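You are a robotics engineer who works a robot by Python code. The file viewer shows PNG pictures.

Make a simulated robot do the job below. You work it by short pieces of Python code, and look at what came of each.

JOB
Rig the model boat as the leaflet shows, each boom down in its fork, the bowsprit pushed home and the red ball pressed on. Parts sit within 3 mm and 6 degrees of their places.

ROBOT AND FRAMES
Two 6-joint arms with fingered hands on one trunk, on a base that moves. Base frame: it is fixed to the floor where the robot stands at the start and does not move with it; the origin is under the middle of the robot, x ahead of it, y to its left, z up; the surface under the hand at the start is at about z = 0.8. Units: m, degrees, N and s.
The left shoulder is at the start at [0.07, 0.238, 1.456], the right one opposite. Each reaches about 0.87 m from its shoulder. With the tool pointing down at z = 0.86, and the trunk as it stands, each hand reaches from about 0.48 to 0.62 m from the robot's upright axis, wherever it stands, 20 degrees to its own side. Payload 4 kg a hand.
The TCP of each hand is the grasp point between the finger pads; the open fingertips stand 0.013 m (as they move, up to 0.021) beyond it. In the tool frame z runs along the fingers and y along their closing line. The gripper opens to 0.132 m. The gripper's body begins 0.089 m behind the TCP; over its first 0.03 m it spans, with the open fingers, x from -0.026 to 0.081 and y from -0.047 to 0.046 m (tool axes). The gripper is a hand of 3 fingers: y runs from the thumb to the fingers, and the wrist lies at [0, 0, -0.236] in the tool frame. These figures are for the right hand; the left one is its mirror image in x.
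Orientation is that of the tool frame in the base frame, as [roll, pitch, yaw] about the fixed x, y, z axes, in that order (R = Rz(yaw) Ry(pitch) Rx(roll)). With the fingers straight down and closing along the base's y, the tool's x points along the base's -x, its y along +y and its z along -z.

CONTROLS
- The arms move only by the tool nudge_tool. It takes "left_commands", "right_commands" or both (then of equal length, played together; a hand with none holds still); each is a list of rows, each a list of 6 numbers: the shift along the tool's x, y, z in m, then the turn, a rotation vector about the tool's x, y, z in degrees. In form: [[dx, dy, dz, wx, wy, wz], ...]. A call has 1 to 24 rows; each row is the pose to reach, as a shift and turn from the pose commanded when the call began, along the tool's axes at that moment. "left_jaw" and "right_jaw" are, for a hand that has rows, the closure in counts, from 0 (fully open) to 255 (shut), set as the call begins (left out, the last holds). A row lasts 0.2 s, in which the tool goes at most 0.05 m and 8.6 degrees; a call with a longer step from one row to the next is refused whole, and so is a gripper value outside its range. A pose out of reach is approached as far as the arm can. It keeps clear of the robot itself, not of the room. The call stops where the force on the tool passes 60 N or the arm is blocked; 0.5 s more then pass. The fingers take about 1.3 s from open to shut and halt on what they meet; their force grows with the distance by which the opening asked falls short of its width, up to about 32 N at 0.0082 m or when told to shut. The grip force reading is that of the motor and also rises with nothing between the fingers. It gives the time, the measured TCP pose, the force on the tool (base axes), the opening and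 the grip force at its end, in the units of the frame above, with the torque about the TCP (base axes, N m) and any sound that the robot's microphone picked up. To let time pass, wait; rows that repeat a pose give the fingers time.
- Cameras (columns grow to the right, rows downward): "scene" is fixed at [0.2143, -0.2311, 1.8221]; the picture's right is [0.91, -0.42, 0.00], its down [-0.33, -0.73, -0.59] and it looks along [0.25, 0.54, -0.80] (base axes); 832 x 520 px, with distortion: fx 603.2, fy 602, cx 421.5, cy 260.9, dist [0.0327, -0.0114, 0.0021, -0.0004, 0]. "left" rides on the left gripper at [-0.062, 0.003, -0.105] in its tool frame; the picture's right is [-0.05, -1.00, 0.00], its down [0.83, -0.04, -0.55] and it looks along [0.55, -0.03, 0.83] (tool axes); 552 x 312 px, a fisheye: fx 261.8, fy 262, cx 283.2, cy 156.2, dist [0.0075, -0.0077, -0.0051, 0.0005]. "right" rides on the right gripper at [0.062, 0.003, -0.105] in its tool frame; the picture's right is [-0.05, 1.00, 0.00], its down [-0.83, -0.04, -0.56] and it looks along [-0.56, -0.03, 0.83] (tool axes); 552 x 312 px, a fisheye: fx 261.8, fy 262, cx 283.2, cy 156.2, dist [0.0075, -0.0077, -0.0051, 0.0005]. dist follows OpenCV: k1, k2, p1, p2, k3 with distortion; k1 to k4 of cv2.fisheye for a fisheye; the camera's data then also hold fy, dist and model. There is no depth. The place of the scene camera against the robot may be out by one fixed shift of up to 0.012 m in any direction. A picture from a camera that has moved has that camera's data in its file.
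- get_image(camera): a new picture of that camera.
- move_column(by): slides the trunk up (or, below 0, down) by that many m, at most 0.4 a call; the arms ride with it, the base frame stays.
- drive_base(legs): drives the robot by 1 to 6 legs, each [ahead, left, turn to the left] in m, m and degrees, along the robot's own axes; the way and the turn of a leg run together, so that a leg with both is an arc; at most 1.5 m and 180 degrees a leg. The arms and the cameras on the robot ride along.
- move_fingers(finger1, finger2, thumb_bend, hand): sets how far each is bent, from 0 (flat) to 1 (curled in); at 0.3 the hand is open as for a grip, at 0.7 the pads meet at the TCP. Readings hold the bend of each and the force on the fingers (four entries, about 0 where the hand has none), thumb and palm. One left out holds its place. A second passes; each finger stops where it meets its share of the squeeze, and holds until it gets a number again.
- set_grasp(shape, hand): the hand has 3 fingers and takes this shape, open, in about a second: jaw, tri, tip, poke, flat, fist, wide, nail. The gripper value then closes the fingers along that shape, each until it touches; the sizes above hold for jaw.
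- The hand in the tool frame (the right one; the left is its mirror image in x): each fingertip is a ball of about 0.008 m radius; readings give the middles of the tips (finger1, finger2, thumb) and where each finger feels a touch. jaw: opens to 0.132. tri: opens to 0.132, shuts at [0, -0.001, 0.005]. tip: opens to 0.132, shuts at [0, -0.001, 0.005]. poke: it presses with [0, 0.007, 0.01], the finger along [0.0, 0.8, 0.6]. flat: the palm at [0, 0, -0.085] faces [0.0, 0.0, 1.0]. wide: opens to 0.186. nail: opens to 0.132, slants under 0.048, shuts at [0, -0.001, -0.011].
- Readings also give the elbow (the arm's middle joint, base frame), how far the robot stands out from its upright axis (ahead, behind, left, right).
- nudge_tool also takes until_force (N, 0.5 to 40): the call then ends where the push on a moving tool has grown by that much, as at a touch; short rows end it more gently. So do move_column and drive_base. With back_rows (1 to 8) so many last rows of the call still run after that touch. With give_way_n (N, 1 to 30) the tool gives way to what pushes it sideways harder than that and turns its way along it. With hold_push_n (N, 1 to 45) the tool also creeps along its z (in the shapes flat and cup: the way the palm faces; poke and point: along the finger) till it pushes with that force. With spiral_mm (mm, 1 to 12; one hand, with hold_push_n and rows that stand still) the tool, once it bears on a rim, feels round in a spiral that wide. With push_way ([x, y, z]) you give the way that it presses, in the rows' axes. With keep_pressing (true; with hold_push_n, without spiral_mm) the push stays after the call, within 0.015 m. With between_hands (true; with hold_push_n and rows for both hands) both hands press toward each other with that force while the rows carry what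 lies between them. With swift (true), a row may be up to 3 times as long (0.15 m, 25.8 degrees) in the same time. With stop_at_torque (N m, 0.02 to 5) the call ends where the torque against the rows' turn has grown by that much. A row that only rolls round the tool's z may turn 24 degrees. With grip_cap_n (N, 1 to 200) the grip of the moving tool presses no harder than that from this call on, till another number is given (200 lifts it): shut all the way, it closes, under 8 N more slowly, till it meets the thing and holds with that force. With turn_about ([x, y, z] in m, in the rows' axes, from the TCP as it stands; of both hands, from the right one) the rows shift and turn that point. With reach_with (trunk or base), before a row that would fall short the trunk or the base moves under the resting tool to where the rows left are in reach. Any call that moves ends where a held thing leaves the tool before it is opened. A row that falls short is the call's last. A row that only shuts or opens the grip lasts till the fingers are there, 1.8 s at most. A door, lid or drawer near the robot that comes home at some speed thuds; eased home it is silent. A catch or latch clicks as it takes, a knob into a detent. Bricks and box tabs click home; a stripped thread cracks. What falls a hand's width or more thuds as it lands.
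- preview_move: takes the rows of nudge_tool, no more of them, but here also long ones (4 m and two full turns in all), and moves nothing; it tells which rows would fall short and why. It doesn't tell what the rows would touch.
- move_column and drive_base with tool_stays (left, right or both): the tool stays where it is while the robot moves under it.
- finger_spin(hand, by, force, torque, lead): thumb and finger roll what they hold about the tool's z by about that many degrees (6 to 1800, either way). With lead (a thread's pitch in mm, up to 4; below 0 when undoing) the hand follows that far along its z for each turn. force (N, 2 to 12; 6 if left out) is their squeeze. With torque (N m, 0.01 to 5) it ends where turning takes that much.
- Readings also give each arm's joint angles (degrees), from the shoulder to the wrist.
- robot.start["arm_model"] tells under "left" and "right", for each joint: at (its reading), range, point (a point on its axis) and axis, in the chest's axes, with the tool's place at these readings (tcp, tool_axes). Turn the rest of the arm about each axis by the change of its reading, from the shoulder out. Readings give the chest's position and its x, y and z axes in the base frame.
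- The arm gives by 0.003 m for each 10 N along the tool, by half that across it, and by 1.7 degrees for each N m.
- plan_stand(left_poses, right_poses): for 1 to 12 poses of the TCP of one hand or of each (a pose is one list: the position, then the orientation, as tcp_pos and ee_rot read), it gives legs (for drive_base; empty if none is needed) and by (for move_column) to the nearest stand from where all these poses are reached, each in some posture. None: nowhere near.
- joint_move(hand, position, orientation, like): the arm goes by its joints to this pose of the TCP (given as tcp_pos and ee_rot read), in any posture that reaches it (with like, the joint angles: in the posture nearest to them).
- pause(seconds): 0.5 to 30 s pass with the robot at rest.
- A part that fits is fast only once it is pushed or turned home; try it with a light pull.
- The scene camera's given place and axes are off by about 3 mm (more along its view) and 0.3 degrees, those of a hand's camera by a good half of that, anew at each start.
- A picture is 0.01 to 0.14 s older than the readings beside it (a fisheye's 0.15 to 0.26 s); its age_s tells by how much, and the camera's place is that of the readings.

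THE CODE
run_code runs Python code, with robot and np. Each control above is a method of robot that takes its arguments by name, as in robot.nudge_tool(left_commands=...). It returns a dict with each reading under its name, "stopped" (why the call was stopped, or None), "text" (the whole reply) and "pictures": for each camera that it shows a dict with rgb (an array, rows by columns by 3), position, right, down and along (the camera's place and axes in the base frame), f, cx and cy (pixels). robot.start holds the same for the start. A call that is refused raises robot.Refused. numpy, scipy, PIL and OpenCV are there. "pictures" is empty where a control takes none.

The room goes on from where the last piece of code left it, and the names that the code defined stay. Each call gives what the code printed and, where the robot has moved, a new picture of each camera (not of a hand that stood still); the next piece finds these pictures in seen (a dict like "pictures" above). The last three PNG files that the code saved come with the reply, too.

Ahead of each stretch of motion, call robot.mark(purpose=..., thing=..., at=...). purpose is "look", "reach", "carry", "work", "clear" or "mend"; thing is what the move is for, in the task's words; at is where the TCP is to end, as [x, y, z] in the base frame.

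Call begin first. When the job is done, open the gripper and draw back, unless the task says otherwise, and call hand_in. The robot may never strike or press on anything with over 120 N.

Request:
begin()

```text
The code runs in /workdir/runs/start0.
time_s: 0.0
left_tcp_pos: [0.2927, 0.4308, 0.9848]
left_ee_rot: [-179.9, -0.2, -180.0]
left_ft_force: [0.5, 1.0, 0.2]
left_moment: [0.0, -0.01, -0.01]
left_width: 0.1319
left_finger_force: 0.0
left_shape: jaw
left_bend: [0.3, 0.3, 0.3]
left_finger forces: [0.0, 0.0, 0.0, 0.0, 0.0, 0.1]
left_fingertips: [[-0.0114, 0.0736, 0.0046], [0.0123, 0.0746, 0.0045], [0.0002, -0.0753, 0.0041]]
left_joint angles: [-43.8, 85.5, 0.0, 119.2, 61.7, -54.8, 126.6]
left_elbow: [0.0732, 0.5611, 1.4147]
right_tcp_pos: [0.5439, -0.2372, 1.0309]
right_ee_rot: [-179.9, -0.1, 180.0]
right_ft_force: [-0.2, 1.3, -0.5]
right_moment: [0.0, -0.02, -0.02]
right_width: 0.132
right_finger_force: 0.1
right_shape: jaw
right_bend: [0.3, 0.3, 0.3]
right_finger forces: [0.0, 0.1, 0.0, 0.0, 0.1, 0.0]
right_fingertips: [[0.012, 0.0745, 0.0051], [-0.012, 0.0734, 0.0047], [0.0004, -0.0751, 0.0039]]
right_joint angles: [26.0, 0.0, 0.0, 85.5, 0.0, -111.5, -90.0]
right_elbow: [0.2386, -0.2391, 1.1801]
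trunk travel left (down, up): [-0.901, 0.039]
robot x, y, heading: [-0.0012, 0.0034, -0.1]
stands out: [0.582, 0.235, 0.627, 0.322]
chest position: [0.0027, 0.0015, 1.4554]
chest axes: [[1.0, 0.0, -0.002], [0.0, 1.0, -0.001], [0.002, 0.001, 1.0]]
at 0 s; pictures: scene, right, left
```

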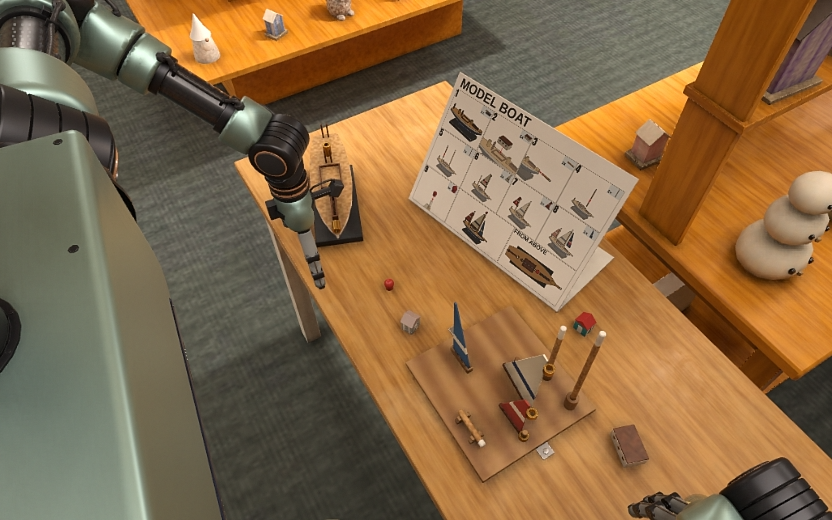

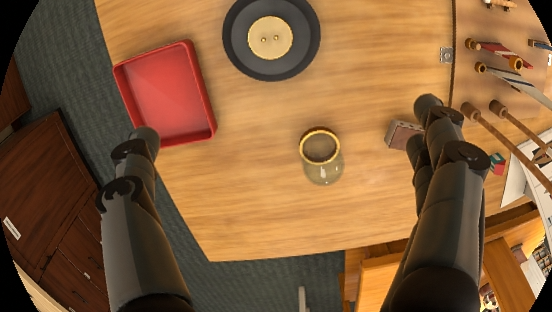

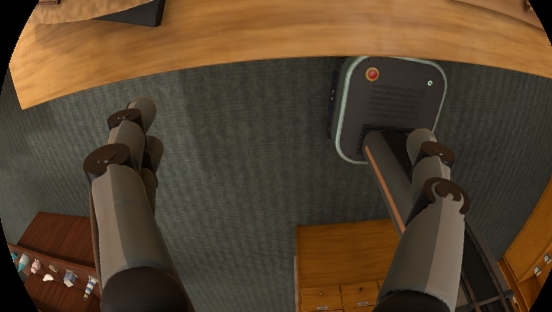

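```python
from PIL import Image
import cv2, os
print(robot.start.keys())
p=robot.start['pictures']
for k in p: print(k,{a:b for a,b in p[k].items() if a!='rgb'})
def crop(pic,box,s,name):
    im=Image.fromarray(pic['rgb'] if isinstance(pic,dict) else pic).crop(box)
    im=im.resize((int(im.width*s),int(im.height*s)),Image.LANCZOS); im.save(name)
crop(p['scene'],(400,60,650,320),5,'a.png')
crop(p['scene'],(370,260,670,490),4.5,'b.png')
crop(p['scene'],(260,100,420,260),6,'c.png')
print(robot.start['arm_model'])
print(os.getcwd())
```

```text
dict_keys(['stopped', 'text', 'time_s', 'left_tcp_pos', 'left_ee_rot', 'left_ft_force', 'left_moment', 'left_width', 'left_finger_force', 'left_shape', 'left_bend', 'left_finger forces', 'left_fingertips', 'left_joint angles', 'left_elbow', 'right_tcp_pos', 'right_ee_rot', 'right_ft_force', 'right_moment', 'right_width', 'right_finger_force', 'right_shape', 'right_bend', 'right_finger forces', 'right_fingertips', 'right_joint angles', 'right_elbow', 'trunk travel left (down, up)', 'robot x, y, heading', 'stands out', 'chest position', 'chest axes', 'pictures', 'arm_model'])
scene {'position': array([ 0.2143, -0.2311,  1.8221]), 'right': array([ 0.9096, -0.4156,  0.    ]), 'down': array([-0.3343, -0.7317, -0.594 ]), 'along': array([ 0.2469,  0.5403, -0.8044]), 'f': 603.2, 'cx': 421.5, 'cy': 260.9, 'fy': 602.0, 'dist': array([ 0.0327, -0.0114,  0.0021, -0.0004,  0.    ]), 'model': 'radial', 'age_s': 0.114}
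right {'position': array([ 0.4819, -0.232 ,  1.1354]), 'right': array([ 0.054 ,  0.9985, -0.001 ]), 'down': array([ 0.8309, -0.0444,  0.5547]), 'along': array([ 0.5539, -0.0308, -0.8321]), 'f': 261.8, 'cx': 283.2, 'cy': 156.2, 'fy': 262.0, 'dist': array([ 0.0075, -0.0077, -0.0051,  0.0005]), 'model': 'fisheye', 'age_s': 0.183}
left {'position': array([0.3552, 0.4337, 1.0893]), 'right': array([ 5.160e-02, -9.987e-01,  8.000e-04]), 'down': array([-0.8293, -0.0424,  0.5572]), 'along': array([-0.5564, -0.0294, -0.8304]), 'f': 261.8, 'cx': 283.2, 'cy': 156.2, 'fy': 262.0, 'dist': array([ 0.0075, -0.0077, -0.0051,  0.0005]), 'model': 'fisheye', 'age_s': 0.21}
{'left': {'at': [-43.79, 85.49, 0.0, 119.23, 61.68, -54.78, 126.56], 'range': [[-66.0, 170.0], [-23.0, 147.0], [0.0, 0.0], [2.0, 144.0], [-164.0, 164.0], [-115.0, 115.0], [-172.0, 172.0]], 'point': [[0.067, 0.1663, 0.0007], [0.067, 0.2361, 0.0008], [0.0618, 0.332, -0.0045], [0.0713, 0.5557, -0.0377], [0.1468, 0.5327, -0.1074], [0.2879, 0.4284, -0.2308], [0.2881, 0.4285, -0.2858]], 'axis': [[0.0, -1.0, -0.001], [0.7233, 0.0007, -0.6905], [0.0, 0.0, 0.0], [-0.6884, -0.0779, -0.7211], [-0.6578, 0.4861, 0.5754], [-0.5957, -0.8032, -0.0024], [-0.0027, -0.001, 1.0]], 'slides': [False, False, False, False, False, False, False], 'tcp': [0.2886, 0.4287, -0.4671], 'tool_axes': [[-1.0, 0.0001, -0.0027], [0.0001, 1.0, 0.001], [0.0027, 0.001, -1.0]]}, 'right': {'at': [26.03, 0.0, 0.0, 85.53, 0.0, -111.5, -89.99], 'range': [[-66.0, 170.0], [-23.0, 147.0], [0.0, 0.0], [2.0, 144.0], [-164.0, 164.0], [-115.0, 115.0], [-172.0, 172.0]], 'point': [[0.067, -0.1694, 0.0004], [0.067, -0.2392, 0.0003], [0.1094, -0.2391, -0.086], [0.2351, -0.2389, -0.2742], [0.34, -0.2389, -0.2648], [0.5394, -0.239, -0.1855], [0.5395, -0.239, -0.2405]], 'axis': [[0.0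, -1.0, -0.001], [-0.8977, 0.0005, -0.4406], [0.0, 0.0, 0.0], [0.0, -1.0, -0.001], [0.9293, -0.0004, 0.3693], [0.0, -1.0, -0.001], [0.0031, 0.001, -1.0]], 'slides': [False, False, False, False, False, False, False], 'tcp': [0.5401, -0.2388, -0.4219], 'tool_axes': [[-1.0, 0.0002, -0.0031], [0.0002, 1.0, 0.001], [0.0031, 0.001, -1.0]]}}
/workdir/runs/start0
at 0 s; pictures: a.png, b.png, c.png
```

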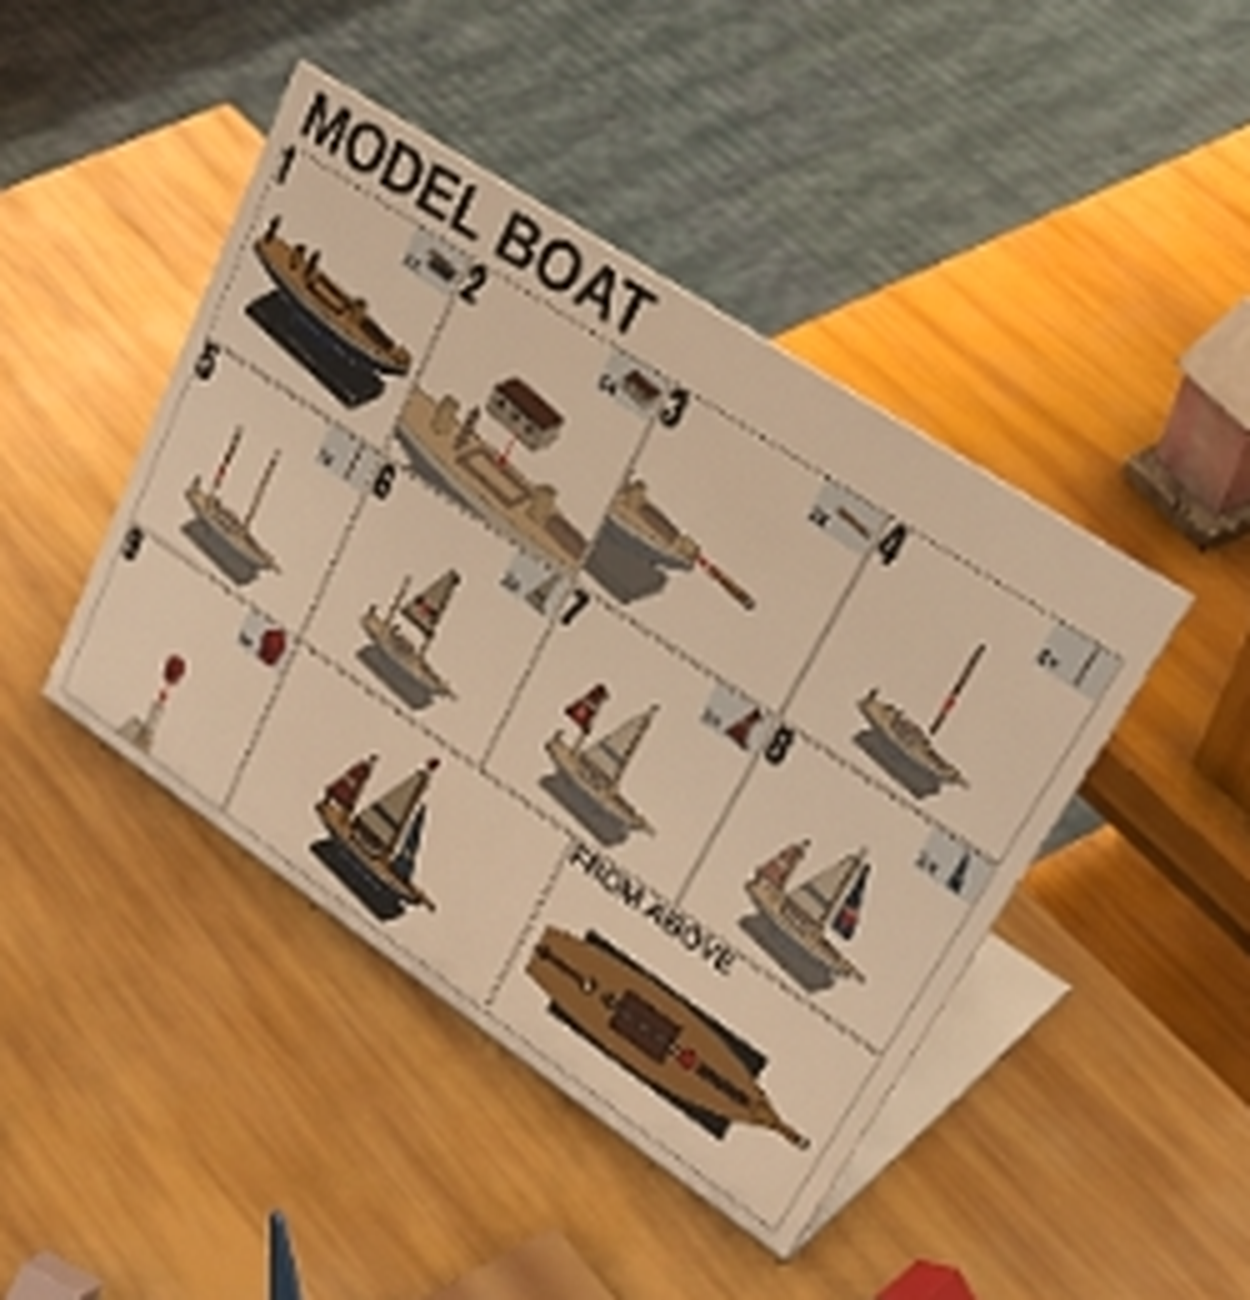

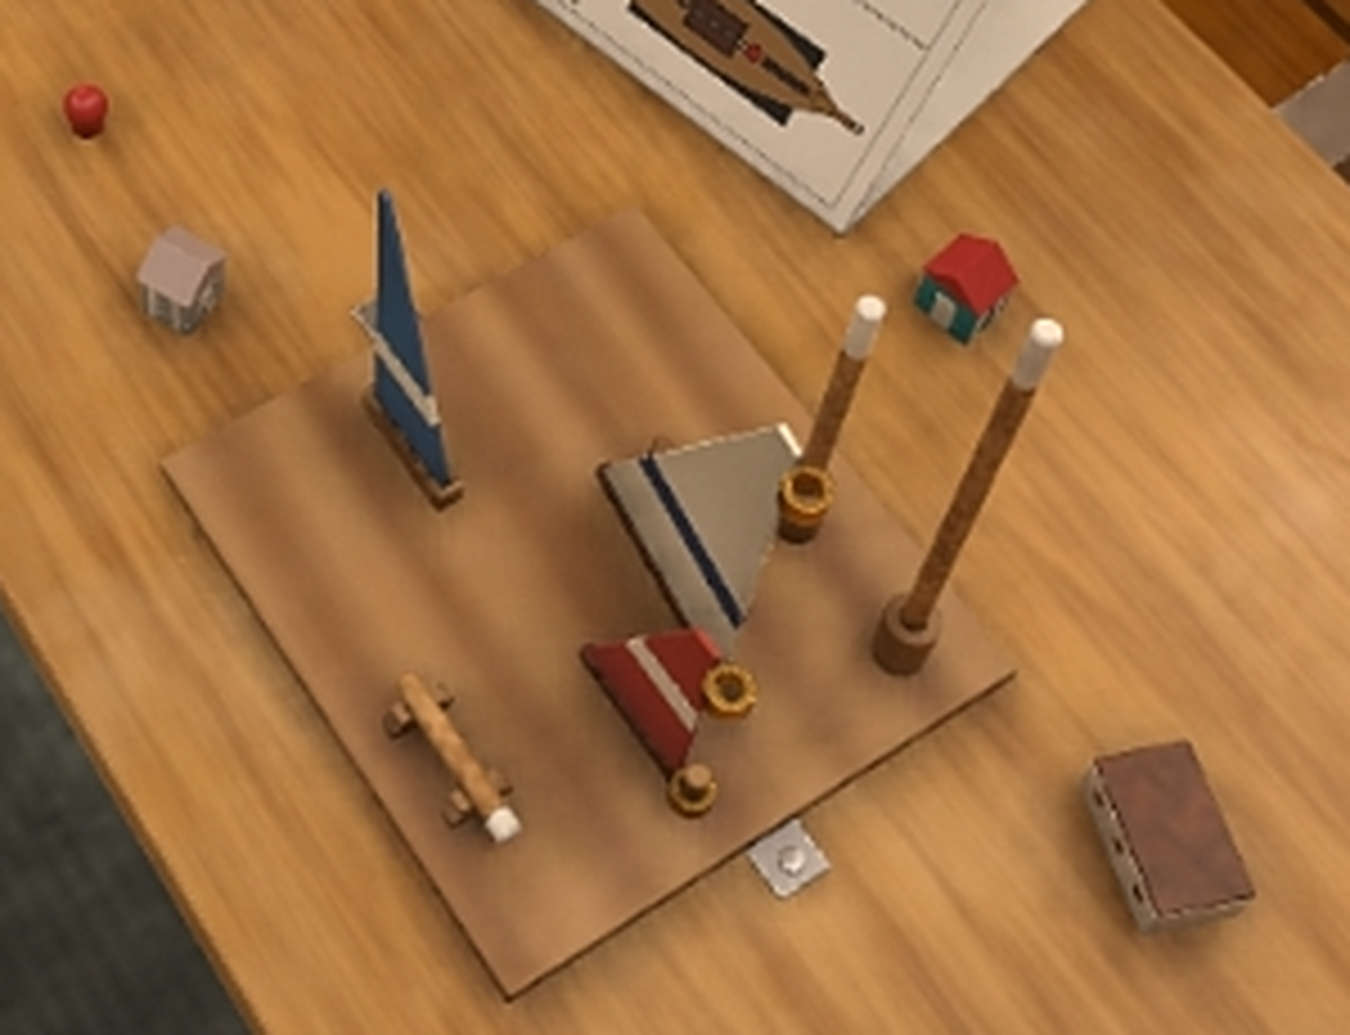

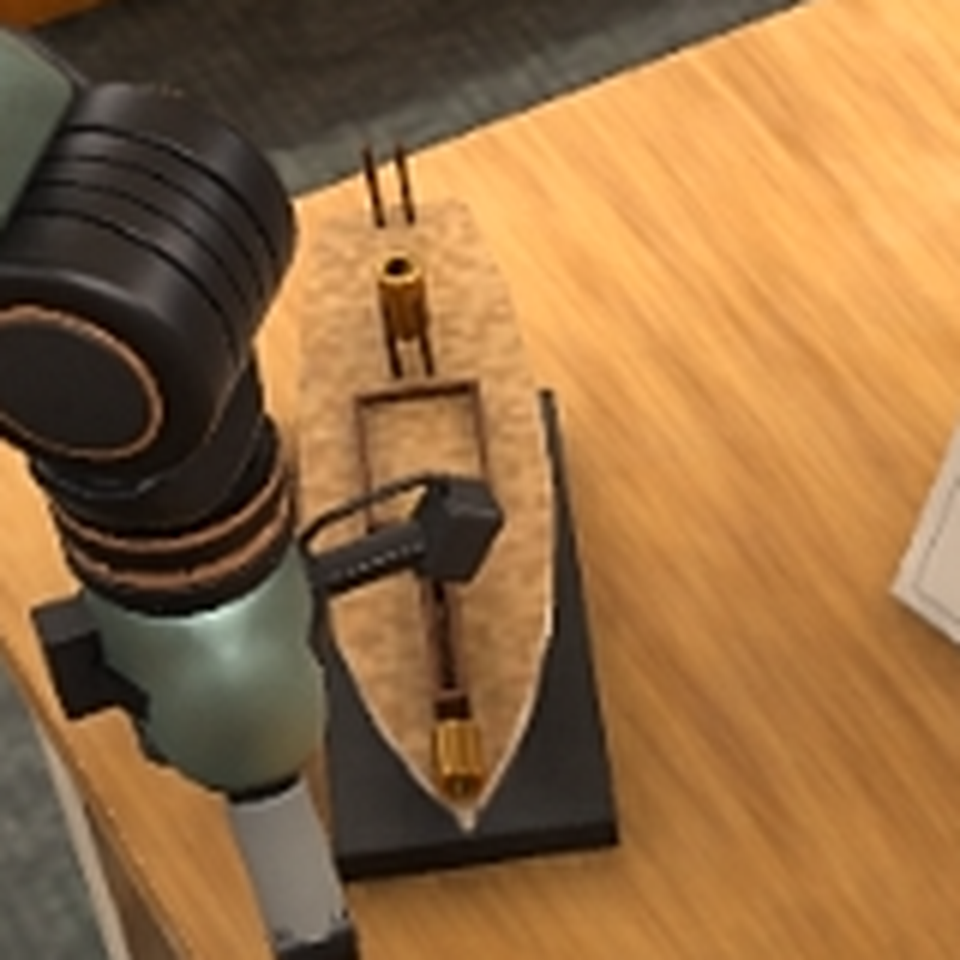

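```python
from scipy.spatial.transform import Rotation as Rot
np.set_printoptions(precision=4,suppress=True,linewidth=150)
def Kmat(c): return np.array([[c['f'],0,c['cx']],[0,c['fy'],c['cy']],[0,0,1.]])
def Rcam(c):
    M=np.array([c['right'],c['down'],c['along']],float).T
    U,S,V=np.linalg.svd(M); return U@V
def ray(c,u,v):
    pt=np.array([[[u,v]]],float)
    if c['model']=='fisheye':
        x=(u-c['cx'])/c['f']; y=(v-c['cy'])/c['fy']; td=np.hypot(x,y); k=c['dist']; t=td
        for i in range(20): t=td/(1+k[0]*t**2+k[1]*t**4+k[2]*t**6+k[3]*t**8)
        d=np.array([x/td*np.sin(t),y/td*np.sin(t),np.cos(t)])
    else:
        q=cv2.undistortPoints(pt,Kmat(c),np.array(c['dist']))[0,0]; d=np.array([q[0],q[1],1.]); d/=np.linalg.norm(d)
    return Rcam(c)@d
def onz(c,u,v,z):
    d=ray(c,u,v); o=np.array(c['position']); return o+d*(z-o[2])/d[2]
def proj(c,P):
    P=np.asarray(P,float); sh=P.shape[:-1]; Q=(P.reshape(-1,3)-np.array(c['position']))@Rcam(c)
    k=c['dist']
    if c['model']=='fisheye':
        r=np.hypot(Q[:,0],Q[:,1])+1e-12; t=np.arctan2(r,Q[:,2]); td=t*(1+k[0]*t**2+k[1]*t**4+k[2]*t**6+k[3]*t**8)
        x=Q[:,0]/r*td; y=Q[:,1]/r*td
    else:
        a=Q[:,0]/Q[:,2]; b=Q[:,1]/Q[:,2]; r2=a*a+b*b; f=1+k[0]*r2+k[1]*r2**2+k[4]*r2**3
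        x=a*f+2*k[2]*a*b+k[3]*(r2+2*a*a); y=b*f+k[2]*(r2+2*b*b)+2*k[3]*a*b
    return np.stack([x*c['f']+c['cx'],y*c['fy']+c['cy']],-1).reshape(sh+(2,))
def tri(obs):
    A=np.zeros((3,3));b=np.zeros(3)
    for c,u,v in obs:
        d=ray(c,u,v);M=np.eye(3)-np.outer(d,d);A+=M;b+=M@np.array(c['position'])
    P=np.linalg.solve(A,b)
    return P,[np.round(proj(c,P)-[u,v],1) for c,u,v in obs]
def snap(cam,n=4):
    ps=[]
    for i in range(n):
        r=robot.get_image(camera=cam); ps.append(r['pictures'][cam])
    c=dict(ps[-1]); c['rgb']=np.mean([q['rgb'].astype(float) for q in ps],0).round().astype(np.uint8); return c
from PIL import ImageDraw
def zoom(pic,box,s,name,pts=None,step=10,gain=1.0):
    a=np.clip(pic['rgb'].astype(float)*gain,0,255).astype(np.uint8)
    x0,y0,x1,y1=box
    im=Image.fromarray(a).crop(box).resize((int((x1-x0)*s),int((y1-y0)*s)),Image.BICUBIC)
    d=ImageDraw.Draw(im)
    for u in range((x0//step+1)*step,x1,step):
        X=(u-x0+.5)*s; d.line([(X,0),(X,8)],fill=(0,255,255)); d.text((X+2,8),str(u),fill=(0,255,255))
    for v in range((y0//step+1)*step,y1,step):
        Y=(v-y0+.5)*s; d.line([(0,Y),(8,Y)],fill=(0,255,255)); d.text((10,Y-5),str(v),fill=(0,255,255))
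    if pts is not None:
        for u,v in np.array(pts).reshape(-1,2):
            X=(u-x0+.5)*s;Y=(v-y0+.5)*s; d.ellipse([X-1.5,Y-1.5,X+1.5,Y+1.5],fill=(0,255,0))
    im.save(name)
S0=snap('scene',6); R0=snap('right',4); L0=snap('left',2)
print(np.abs(S0['rgb'].astype(float)-p['scene']['rgb']).mean())
src=np.float32([[460,71.5],[638.3,179],[557.3,311.3],[408,198]])
dst=np.float32([[0,0],[1500,0],[1500,1100],[0,1100]])
Image.fromarray(cv2.warpPerspective(S0['rgb'],cv2.getPerspectiveTransform(src,dst),(1500,1100),flags=cv2.INTER_CUBIC)).save('a.png')
zoom(R0,(380,0,552,200),6,'b.png')
for n,(u,v,z) in dict(ball=(389,285,.81),house=(410,323,.82),cabin=(630,445,.83),b1=(406,363,.806),b2=(510,306,.806),b3=(595,410,.806),b4=(483,481,.806),bow=(338,237,.86),stern=(324,134,.86),st1=(362.5,242,.8),l1=(408,198,.8),l2=(557.3,311.3,.8),t1=(235,162,.8),t2=(446,81,.8),t3=(440,519,.8),jib=(468,370,.81),m1=(570,405,.806),m2=(547,376,.806),red=(523,436,.81),bs=(470,428,.82)).items():
    print(n,onz(S0,u,v,z))
```

```text
0.6442161304240631
ball [0.4398 0.4207 0.81  ]
house [0.4402 0.3162 0.82  ]
cabin [ 0.6755 -0.0539  0.83  ]
b1 [0.4018 0.2485 0.806 ]
b2 [0.6395 0.2772 0.806 ]
b3 [0.6685 0.0268 0.806 ]
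b4 [0.4311 0.0004 0.806 ]
bow [0.3798 0.5413 0.86  ]
stern [0.4558 0.8474 0.86  ]
st1 [0.4334 0.5544 0.8   ]
l1 [0.5743 0.6309 0.8   ]
l2 [0.721  0.2307 0.8   ]
t1 [0.2453 0.9085 0.8   ]
t2 [0.8395 0.9781 0.8   ]
t3 [ 0.3424 -0.0218  0.8   ]
jib [0.4989 0.1863 0.81  ]
m1 [0.6335 0.0528 0.806 ]
m2 [0.6261 0.1175 0.806 ]
red [0.528  0.0374 0.81  ]
bs [0.4495 0.0842 0.82  ]
at 0 s; pictures: a.png, b.png
```

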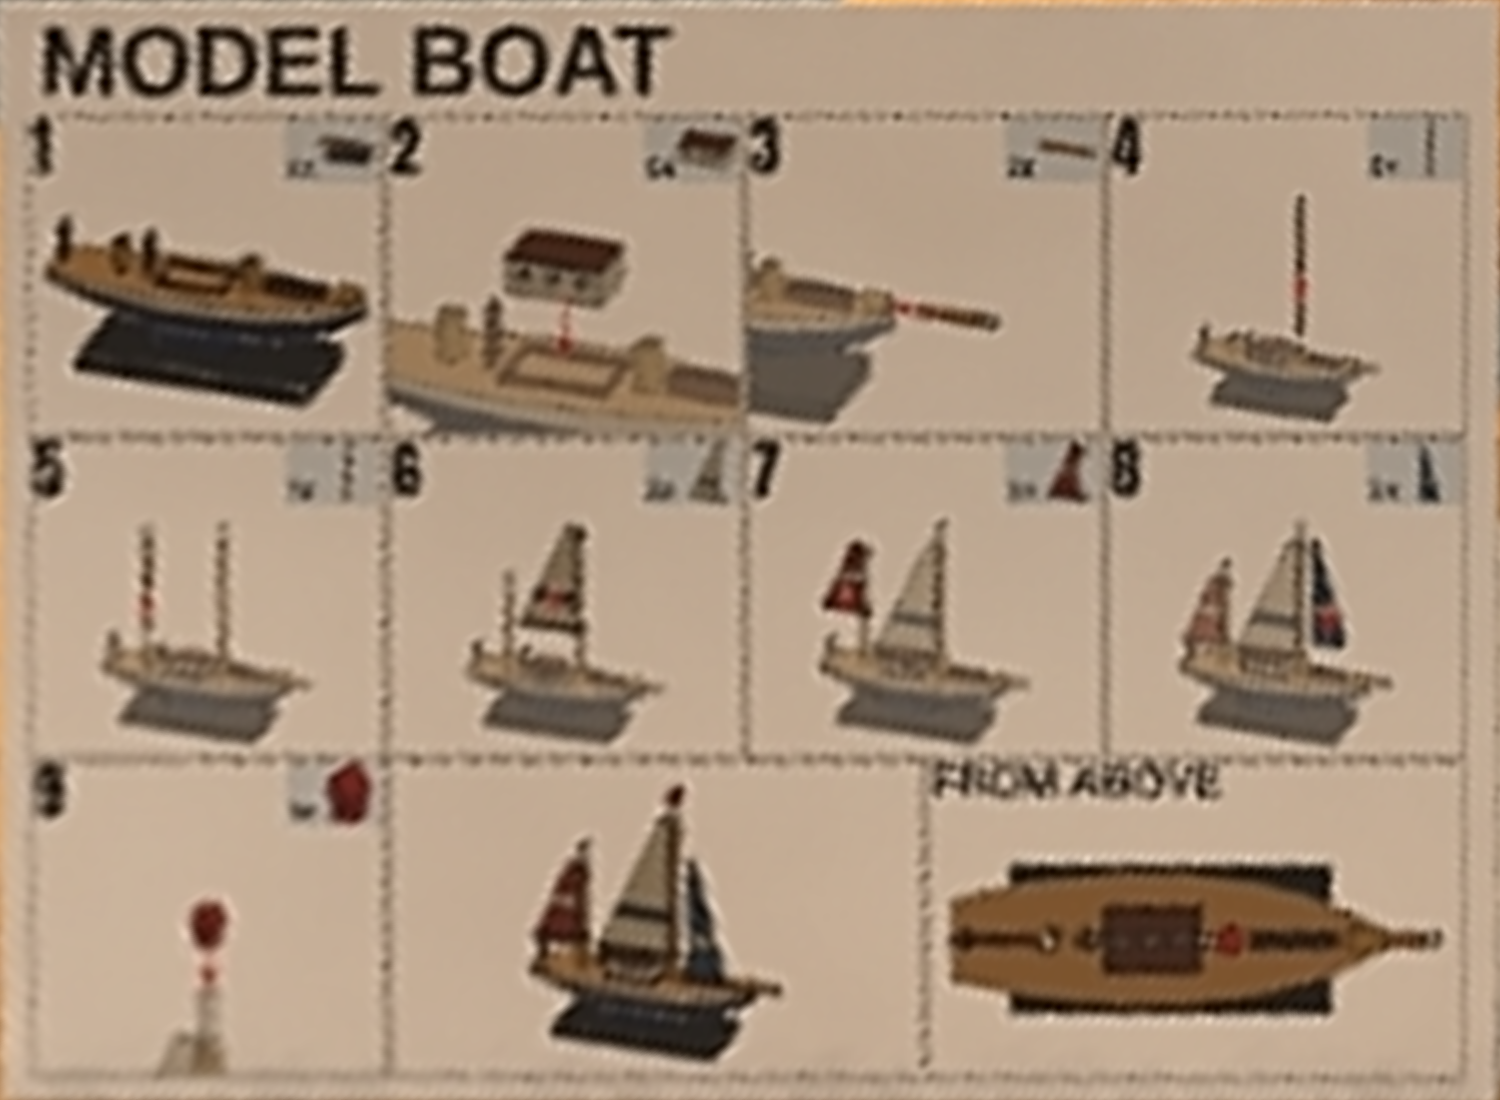

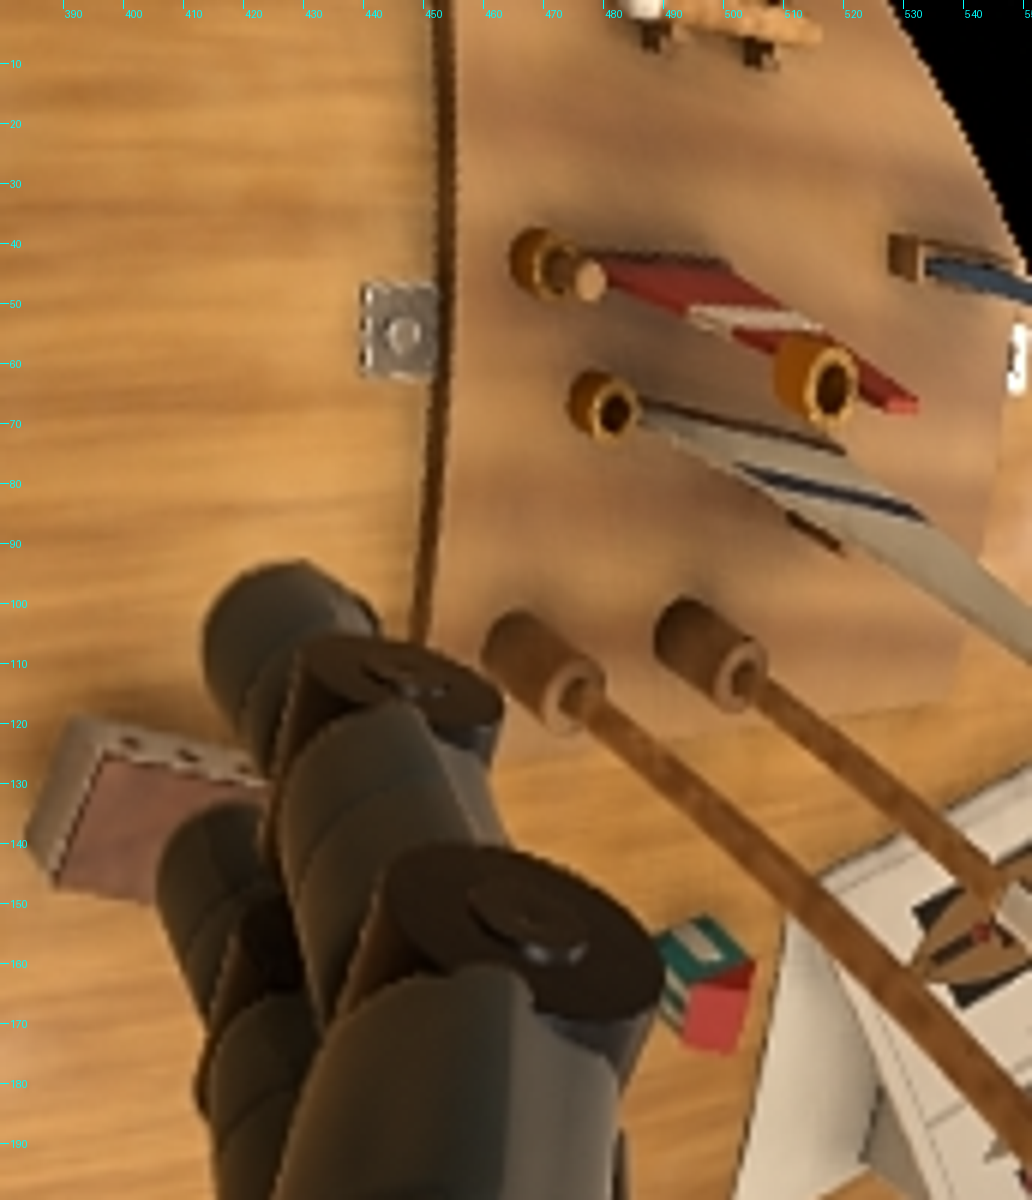

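```python
zoom(S0,(490,315,620,450),9,'a.png')
zoom(S0,(295,115,375,250),9,'b.png',gain=1.1)
zoom(S0,(375,270,500,460),6.5,'c.png')
for n,(u,v,z) in dict(a=(335,130,0.15),b=(345,160,0.2),c=(440,140,.2),d=(445,70,.2),e=(350,58,.2),f=(370,150,0.5),edge1=(22,108,.8),edge2=(280,60,.8),edge3=(545,74,.8)).items():
    print(n,onz(L0,u,v,z))
print('leg',onz(S0,310,340,0),onz(S0,320,335,0))
```

```text
a [-0.1339  0.1944  0.15  ]
b [-0.2466  0.1414  0.2   ]
c [-0.1183 -0.2906  0.2   ]
d [ 0.194  -0.2049  0.2   ]
e [0.1792 0.1926 0.2   ]
f [-0.0068  0.1739  0.5   ]
edge1 [0.2408 0.8935 0.8   ]
edge2 [0.2892 0.4336 0.8   ]
edge3 [ 0.3473 -0.0017  0.8   ]
leg [0.2874 0.8451 0.    ] [0.3246 0.8494 0.    ]
at 0 s; pictures: a.png, b.png, c.png
```

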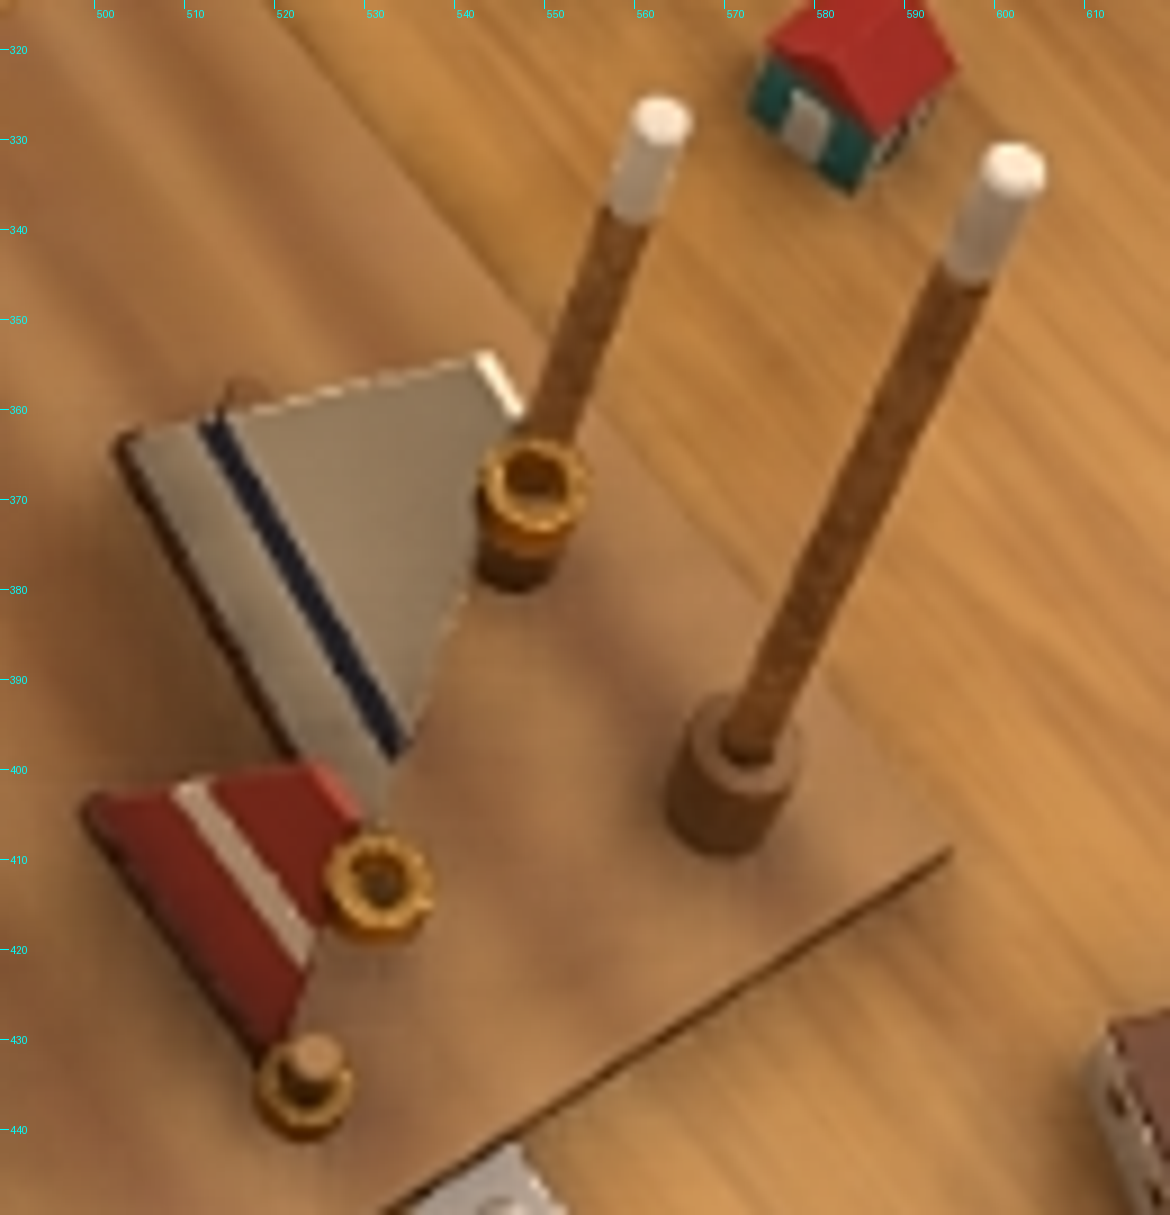

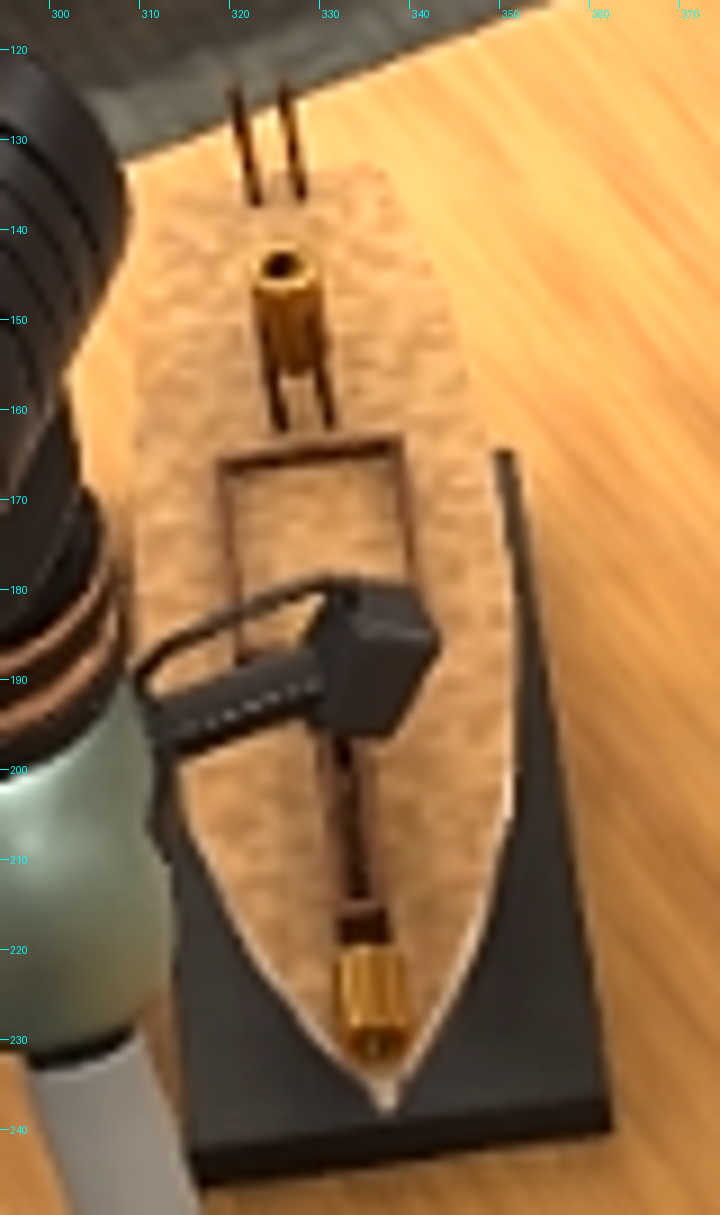

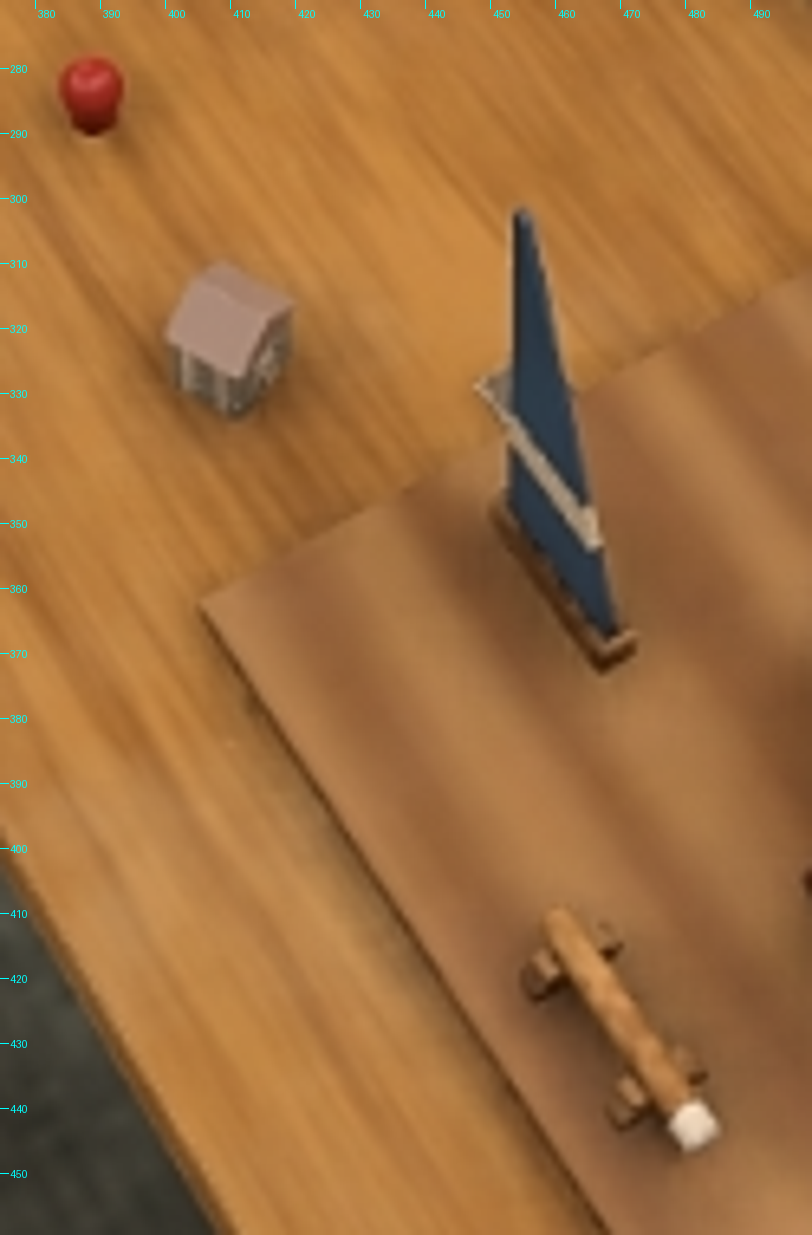

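```python
F=dict(redtop=[(531.8,412.5),(518.3,63.3)],redpin=[(524.3,432.3),(478,46.2)],cup1=[(572.3,397.3),(475.3,114.8)],screw=[(545.5,451),(446.7,54.8)],
 redclew=[(499.8,404),(500.5,43.5)],mainclew=[(503,363.5),(520,74.5)],redhead=[(524.3,399.5),(531.5,67)],bsend=[(460,410.5),(515.5,5)],cabc=[(625.5,463.3),(396.5,124.7)],cabc2=[(648,459),(389,146.8)],jibbox=[(469.3,369.3),(532,42.5)])
for n,(a,b) in F.items(): print(n,*tri([(S0,*a),(R0,*b)]))
zoom(S0,(600,415,660,475),14,'a.png')
AM=robot.start['arm_model']
def fk(q,side='left',pts=False):
    m=AM[side]; R=np.eye(3); t=np.zeros(3); out=[]
    for i in range(7):
        a=np.array(m['axis'][i]); pp=np.array(m['point'][i]); out.append(R@pp+t)
        if np.linalg.norm(a)<.5: continue
        Ri=Rot.from_rotvec(a/np.linalg.norm(a)*np.radians(q[i]-m['at'][i])).as_matrix()
        t=t+R@(pp-Ri@pp); R=R@Ri
    P=R@np.array(m['tcp'])+t; Rt=R@np.array(m['tool_axes']).T
    return (P,Rt,np.array(out)) if pts else (P,Rt)
from scipy.optimize import least_squares
def ik(P,R,stand,q0,side='left'):
    x,y,h,z=stand; Rb=Rot.from_euler('z',h,degrees=True).as_matrix()
    Pc=Rb.T@(np.array(P)-[x,y,z]); Rc=Rb.T@R; rg=np.array(AM[side]['range']); idx=[0,1,3,4,5,6]
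    def f(v):
        q=np.zeros(7);q[idx]=v;p_,r_=fk(q,side)
        return np.r_[(p_-Pc)*10,Rot.from_matrix(r_@Rc.T).as_rotvec()]
    v0=np.clip(np.array(q0,float)[idx],rg[idx,0]+1,rg[idx,1]-1)
    s=least_squares(f,v0,bounds=(rg[idx,0],rg[idx,1]),max_nfev=40); q=np.zeros(7);q[idx]=s.x
    return q,np.linalg.norm(s.fun)
def Rz(a): return Rot.from_euler('z',a,degrees=True).as_matrix()
def down(yaw): return Rot.from_euler('xyz',[180,0,yaw],degrees=True).as_matrix()
print(down(180))
qL=robot.start['left_joint angles']
for st in [(0.05,0.08,-15,1.36),(0.08,0.12,-15,1.36),(0.05,0.15,-25,1.36),(0.08,0.05,0,1.36)]:
    print(st)
    for n,P,yaw in [('cab',(.675,-.054,.82),90),('m1',(.635,.052,1.02),96),('m1up',(.635,.052,1.1),96),('bs',(.45,.084,.82),96),('miz',(.435,.77,1.02),76),('miz',(.435,.79,1.15),76),('main',(.41,.66,1.25),76),('cabp',(.42,.70,.89),76),('bow',(.37,.48,.88),76)]:
        q,e=ik(P,down(yaw),st,[20,20,0,80,20,-90,20]); print('  ',n,np.round(q),round(e,3))
```

```text
redtop [0.5226 0.0355 0.9133] [array([-2.3,  2.1]), array([0.8, 4.2])]
redpin [0.5227 0.035  0.8303] [array([-1.7,  1.9]), array([0.9, 2.9])]
cup1 [0.6293 0.0558 0.8314] [array([-2.5,  1.3]), array([-0.2,  3.1])]
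screw [ 0.5469 -0.0007  0.8034] [array([-1.8,  2. ]), array([0.9, 3. ])]
redclew [0.514  0.1016 0.8117] [array([-2.1,  2.3]), array([1. , 3.4])]
mainclew [0.5585 0.1697 0.8101] [array([-2.1,  1.7]), array([0.4, 2.9])]
redhead [0.5216 0.0577 0.9186] [array([-2.1,  1.8]), array([0.6, 3.7])]
bsend [0.4433 0.1155 0.8247] [array([-1.4,  1.9]), array([1.1, 2.5])]
cabc [ 0.6593 -0.0707  0.8023] [array([-1.9,  0.6]), array([-0.5,  2.1])]
cabc2 [ 0.6954 -0.0801  0.8074] [array([-2.3,  0.1]), array([-1. ,  2.1])]
jibbox [0.4951 0.1818 0.8168] [array([-1.8,  1.9]), array([0.7, 2.7])]
[[-1.  0.  0.]
 [ 0.  1.  0.]
 [ 0.  0. -1.]]
(0.05, 0.08, -15, 1.36)
   cab [ 55. -17.   0.  11. -11. -58.  33.] 0.179
   m1 [  35.  -17.    0.   82.  -17. -115.   23.] 0.068
   m1up [  34.  -23.    0.   97.  -27. -115.   17.] 0.294
   bs [ -5. -23.   0.  99. -21. -95.  18.] 0.046
   miz [-37.  90.   0.  37. 122. -83. -58.] 0.271
   miz [   7.   90.    0.   27.   85. -108.  -62.] 0.276
   main [ -26.   46.    0.  127.  -61. -115.   -5.] 2.236
   cabp [-57.  90.   0.  62. 127. -53. -44.] 0.204
   bow [-54.  90.   0. 119.  59. -58.  43.] 0.261
(0.08, 0.12, -15, 1.36)
   cab [ 54. -21.   0.  11. -13. -58.  38.] 0.179
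   m1 [  33.  -23.    0.   84.  -20. -115.   25.] 0.07
   m1up [  31.  -23.    0.  101.  -14. -115.   22.] 0.384
   bs [ -4. -23.   0.  97. -12. -98.  19.] 0.232
   miz [-40.  90.   0.  39. 125. -90. -57.] 0.454
   miz [  -1.   90.    0.   27.   93. -115.  -61.] 0.483
   main [ -20.  110.    0.   70.  110. -115.  -19.] 1.267
   cabp [-57.  90.   0.  67. 123. -58. -38.] 0.349
   bow [-60.  90.   0. 128.  45. -58.  58.] 0.202
(0.05, 0.15, -25, 1.36)
   cab [ 55. -13.   0.  11.  -8. -58.  39.] 0.177
   m1 [  34.  -13.    0.   86.  -14. -115.   31.] 0.105
   m1up [  34.  -22.    0.   98.  -33. -115.   22.] 0.318
   bs [ -4. -23.   0.  98. -21. -94.  28.] 0.032
   miz [-66.  88.   0.  26. 155. -93. -70.] 0.525
   miz [ -59.   91.    0.    2.  149. -115.  -77.] 0.527
   main [ -66.   38.    0.  144.  -77. -115.   32.] 2.217
   cabp [-66.  86.   0.  57. 142. -62. -51.] 0.454
   bow [-66.  90.   0. 131.  36. -61.  75.] 0.295
(0.08, 0.05, 0, 1.36)
   cab [ 53. -23.   0.   8.   3. -51.  16.] 0.385
   m1 [  44.  -23.    0.   64.   -6. -115.   21.] 0.234
   m1up [  39.  -23.    0.   86.    1. -115.   20.] 0.462
   bs [ -2. -23.   0.  93.  -8. -98.   6.] 0.316
   miz [ -7.  82.   0.  63.  86. -80. -41.] 0.0
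   miz [ 10.  87.   0.  60.  82. -97. -44.] 0.0
   main [  13.   97.    0.   83.   97. -115.  -21.] 0.231
   cabp [-14.  69.   0.  72.  74. -70. -31.] 0.0
   bow [-37.  72.   0. 117.  57. -66.  14.] 0.0
at 0 s; pictures: a.png
```

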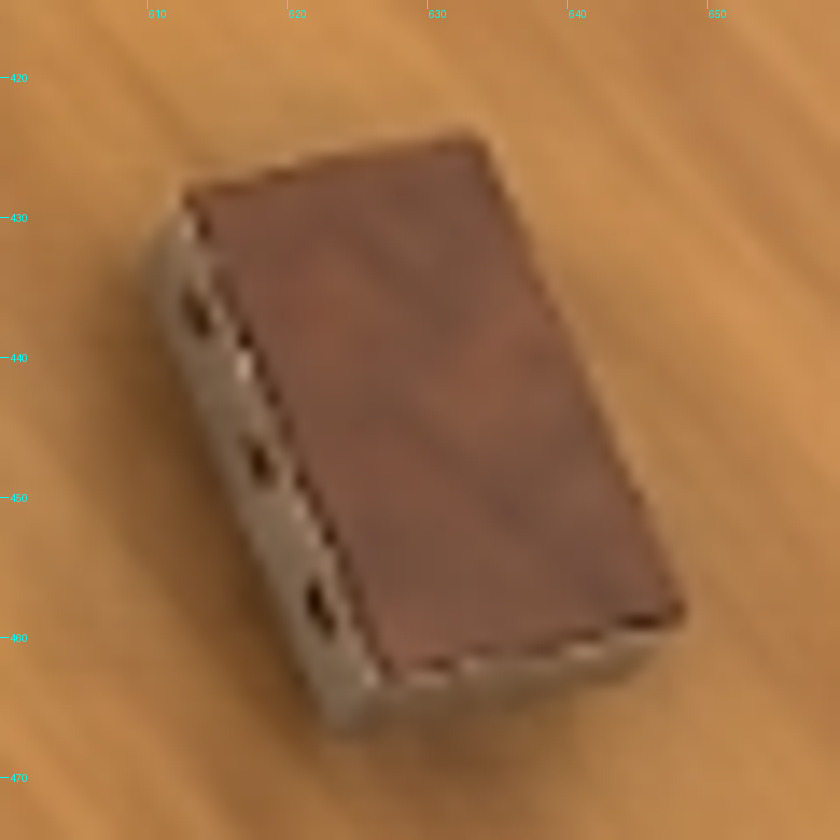

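```python
def Rx(a): return Rot.from_euler('x',a,degrees=True).as_matrix()
def Ry(a): return Rot.from_euler('y',a,degrees=True).as_matrix()
import math
def _rx(a): c,s=math.cos(a),math.sin(a); return np.array([[1,0,0],[0,c,-s],[0,s,c]])
def _ry(a): c,s=math.cos(a),math.sin(a); return np.array([[c,0,s],[0,1,0],[-s,0,c]])
def _rz(a): c,s=math.cos(a),math.sin(a); return np.array([[c,-s,0],[s,c,0],[0,0,1]])
L1,L2,O1,O2=0.3204,0.3155,0.0305,-0.030
def wr(e):
    a=O1+L2*math.sin(e)+O2*math.cos(e); b=L1+L2*math.cos(e)-O2*math.sin(e); return a,b
EE=np.radians(np.linspace(11,144,400)); DD=np.array([math.hypot(*wr(e)) for e in EE])
def aik(P,R,stand):
    # left arm; returns (pitch,roll,elbow,wristpitch,margin)
    x,y,h,z=stand; Rb=_rz(math.radians(h))
    W=Rb.T@(np.array(P)-0.236*R[:,2]-[x,y,z])-[0.067,0.237,0]; d=np.linalg.norm(W)
    if d>DD[0] or d<DD[-1]: return None
    e=np.interp(-d,-DD,EE); a,b=wr(e)
    if abs(W[1])>=b: return None
    best=None
    for r in (math.asin(W[1]/b),math.pi-math.asin(W[1]/b)):
        pt=math.atan2(W[2],W[0])-math.atan2(-b*math.cos(r),a)
        f=_ry(-pt)@_rx(r)@np.array([math.sin(e),0,-math.cos(e)])
        wp=math.degrees(math.acos(np.clip(f@(Rb.T@R[:,2]),-1,1)))
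        pt_,r_,e_=map(math.degrees,(pt,r,e))
        m=min(pt_+66,170-pt_,r_+23,147-r_,(e_-15)*.5,144-e_,115-wp,abs(r_-90)*.7)
        if best is None or m>best[-1]: best=(pt_,r_,e_,wp,m)
    return best
print(aik([0.2927,0.4308,0.9848],down(180),(0,0,0,1.455)))
def tilt(yaw,t): return down(yaw)@Ry(t)   # t>0: fingers point toward tool +x
T=dict(cab=((.675,-.054,.815),down(85)),cabp=((.42,.70,.88),down(76)),bs=((.445,.084,.825),down(96)),bow=((.37,.47,.87),down(76)),
 m1=((.63,.055,1.0),down(96)),m1u=((.63,.055,1.06),down(96)),m1p=((.41,.65,1.06),down(76)),m1pu=((.41,.65,1.12),down(76)),
 m2=((.622,.12,.95),down(96)),m2p=((.44,.77,1.0),down(76)),m2pu=((.44,.77,1.06),down(76)),
 s1=((.567,.095,.94),down(96)),s1u=((.42,.68,1.23),down(76)),s1p=((.42,.68,1.02),down(76)),
 s2=((.52,.06,.89),down(96)),s2u=((.445,.79,1.12),down(76)),s2p=((.445,.79,.97),down(76)),
 jib=((.49,.22,.88),tilt(96,30)),jibp=((.40,.62,.94),tilt(76,30)),ball=((.435,.42,.815),down(80)),ballp=((.41,.65,1.1),down(76)))
def marg(P,R,st,zs=(1.49,1.45,1.41,1.37,1.33,1.29,1.25)):
    b=(-99,None)
    for z in zs:
        s=aik(P,R,(*st,z))
        if s and s[-1]>b[0]: b=(s[-1],z)
    return b
res=[]
for x in np.arange(-0.1,0.17,0.03):
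  for y in np.arange(-0.1,0.4,0.04):
    for h in range(-45,21,5):
        ms={k:marg(*T[k],(x,y,h)) for k in ('m1u','s2u','s2','s1u')}
        res.append((min(v[0] for v in ms.values()),x,y,h))
res.sort(reverse=True)
for r in res[:8]: print(np.round(r,2))
st=res[0][1:]
for k in T: print(k,marg(*T[k],st))
```

```text
(-38.99400001707615, 78.33692033403779, 118.17326844685986, 61.28145097066473, 8.16415576617355)
[  5.32  -0.04   0.06 -10.  ]
[  4.84  -0.04   0.1  -10.  ]
[  4.09   0.08   0.06 -45.  ]
[ 3.79 -0.01  0.06 -5.  ]
[  3.25   0.11   0.06 -45.  ]
[  2.83   0.17   0.02 -40.  ]
[ 2.46  0.02  0.02 -5.  ]
[  2.08  -0.07   0.1  -15.  ]
cab (-99, None)
cabp (17.124024249889544, 1.37)
bs (9.482766613696732, 1.49)
bow (33.5481223884735, 1.45)
m1 (10.681256700897851, 1.37)
m1u (10.48622557125385, 1.41)
m1p (6.274874257878987, 1.49)
m1pu (-99, None)
m2 (16.212529142009426, 1.37)
m2p (13.041417271619675, 1.29)
m2pu (13.196172121890545, 1.25)
s1 (12.675822428458826, 1.45)
s1u (10.012801356255693, 1.25)
s1p (18.231277360051493, 1.49)
s2 (9.289551940877821, 1.49)
s2u (5.324511511467804, 1.37)
s2p (4.296274369291298, 1.25)
jib (12.115573448076656, 1.45)
jibp (30.982682840265106, 1.49)
ball (31.4993498925274, 1.41)
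ballp (-99, None)
at 0 s; pictures: none, as the robot has not moved
```

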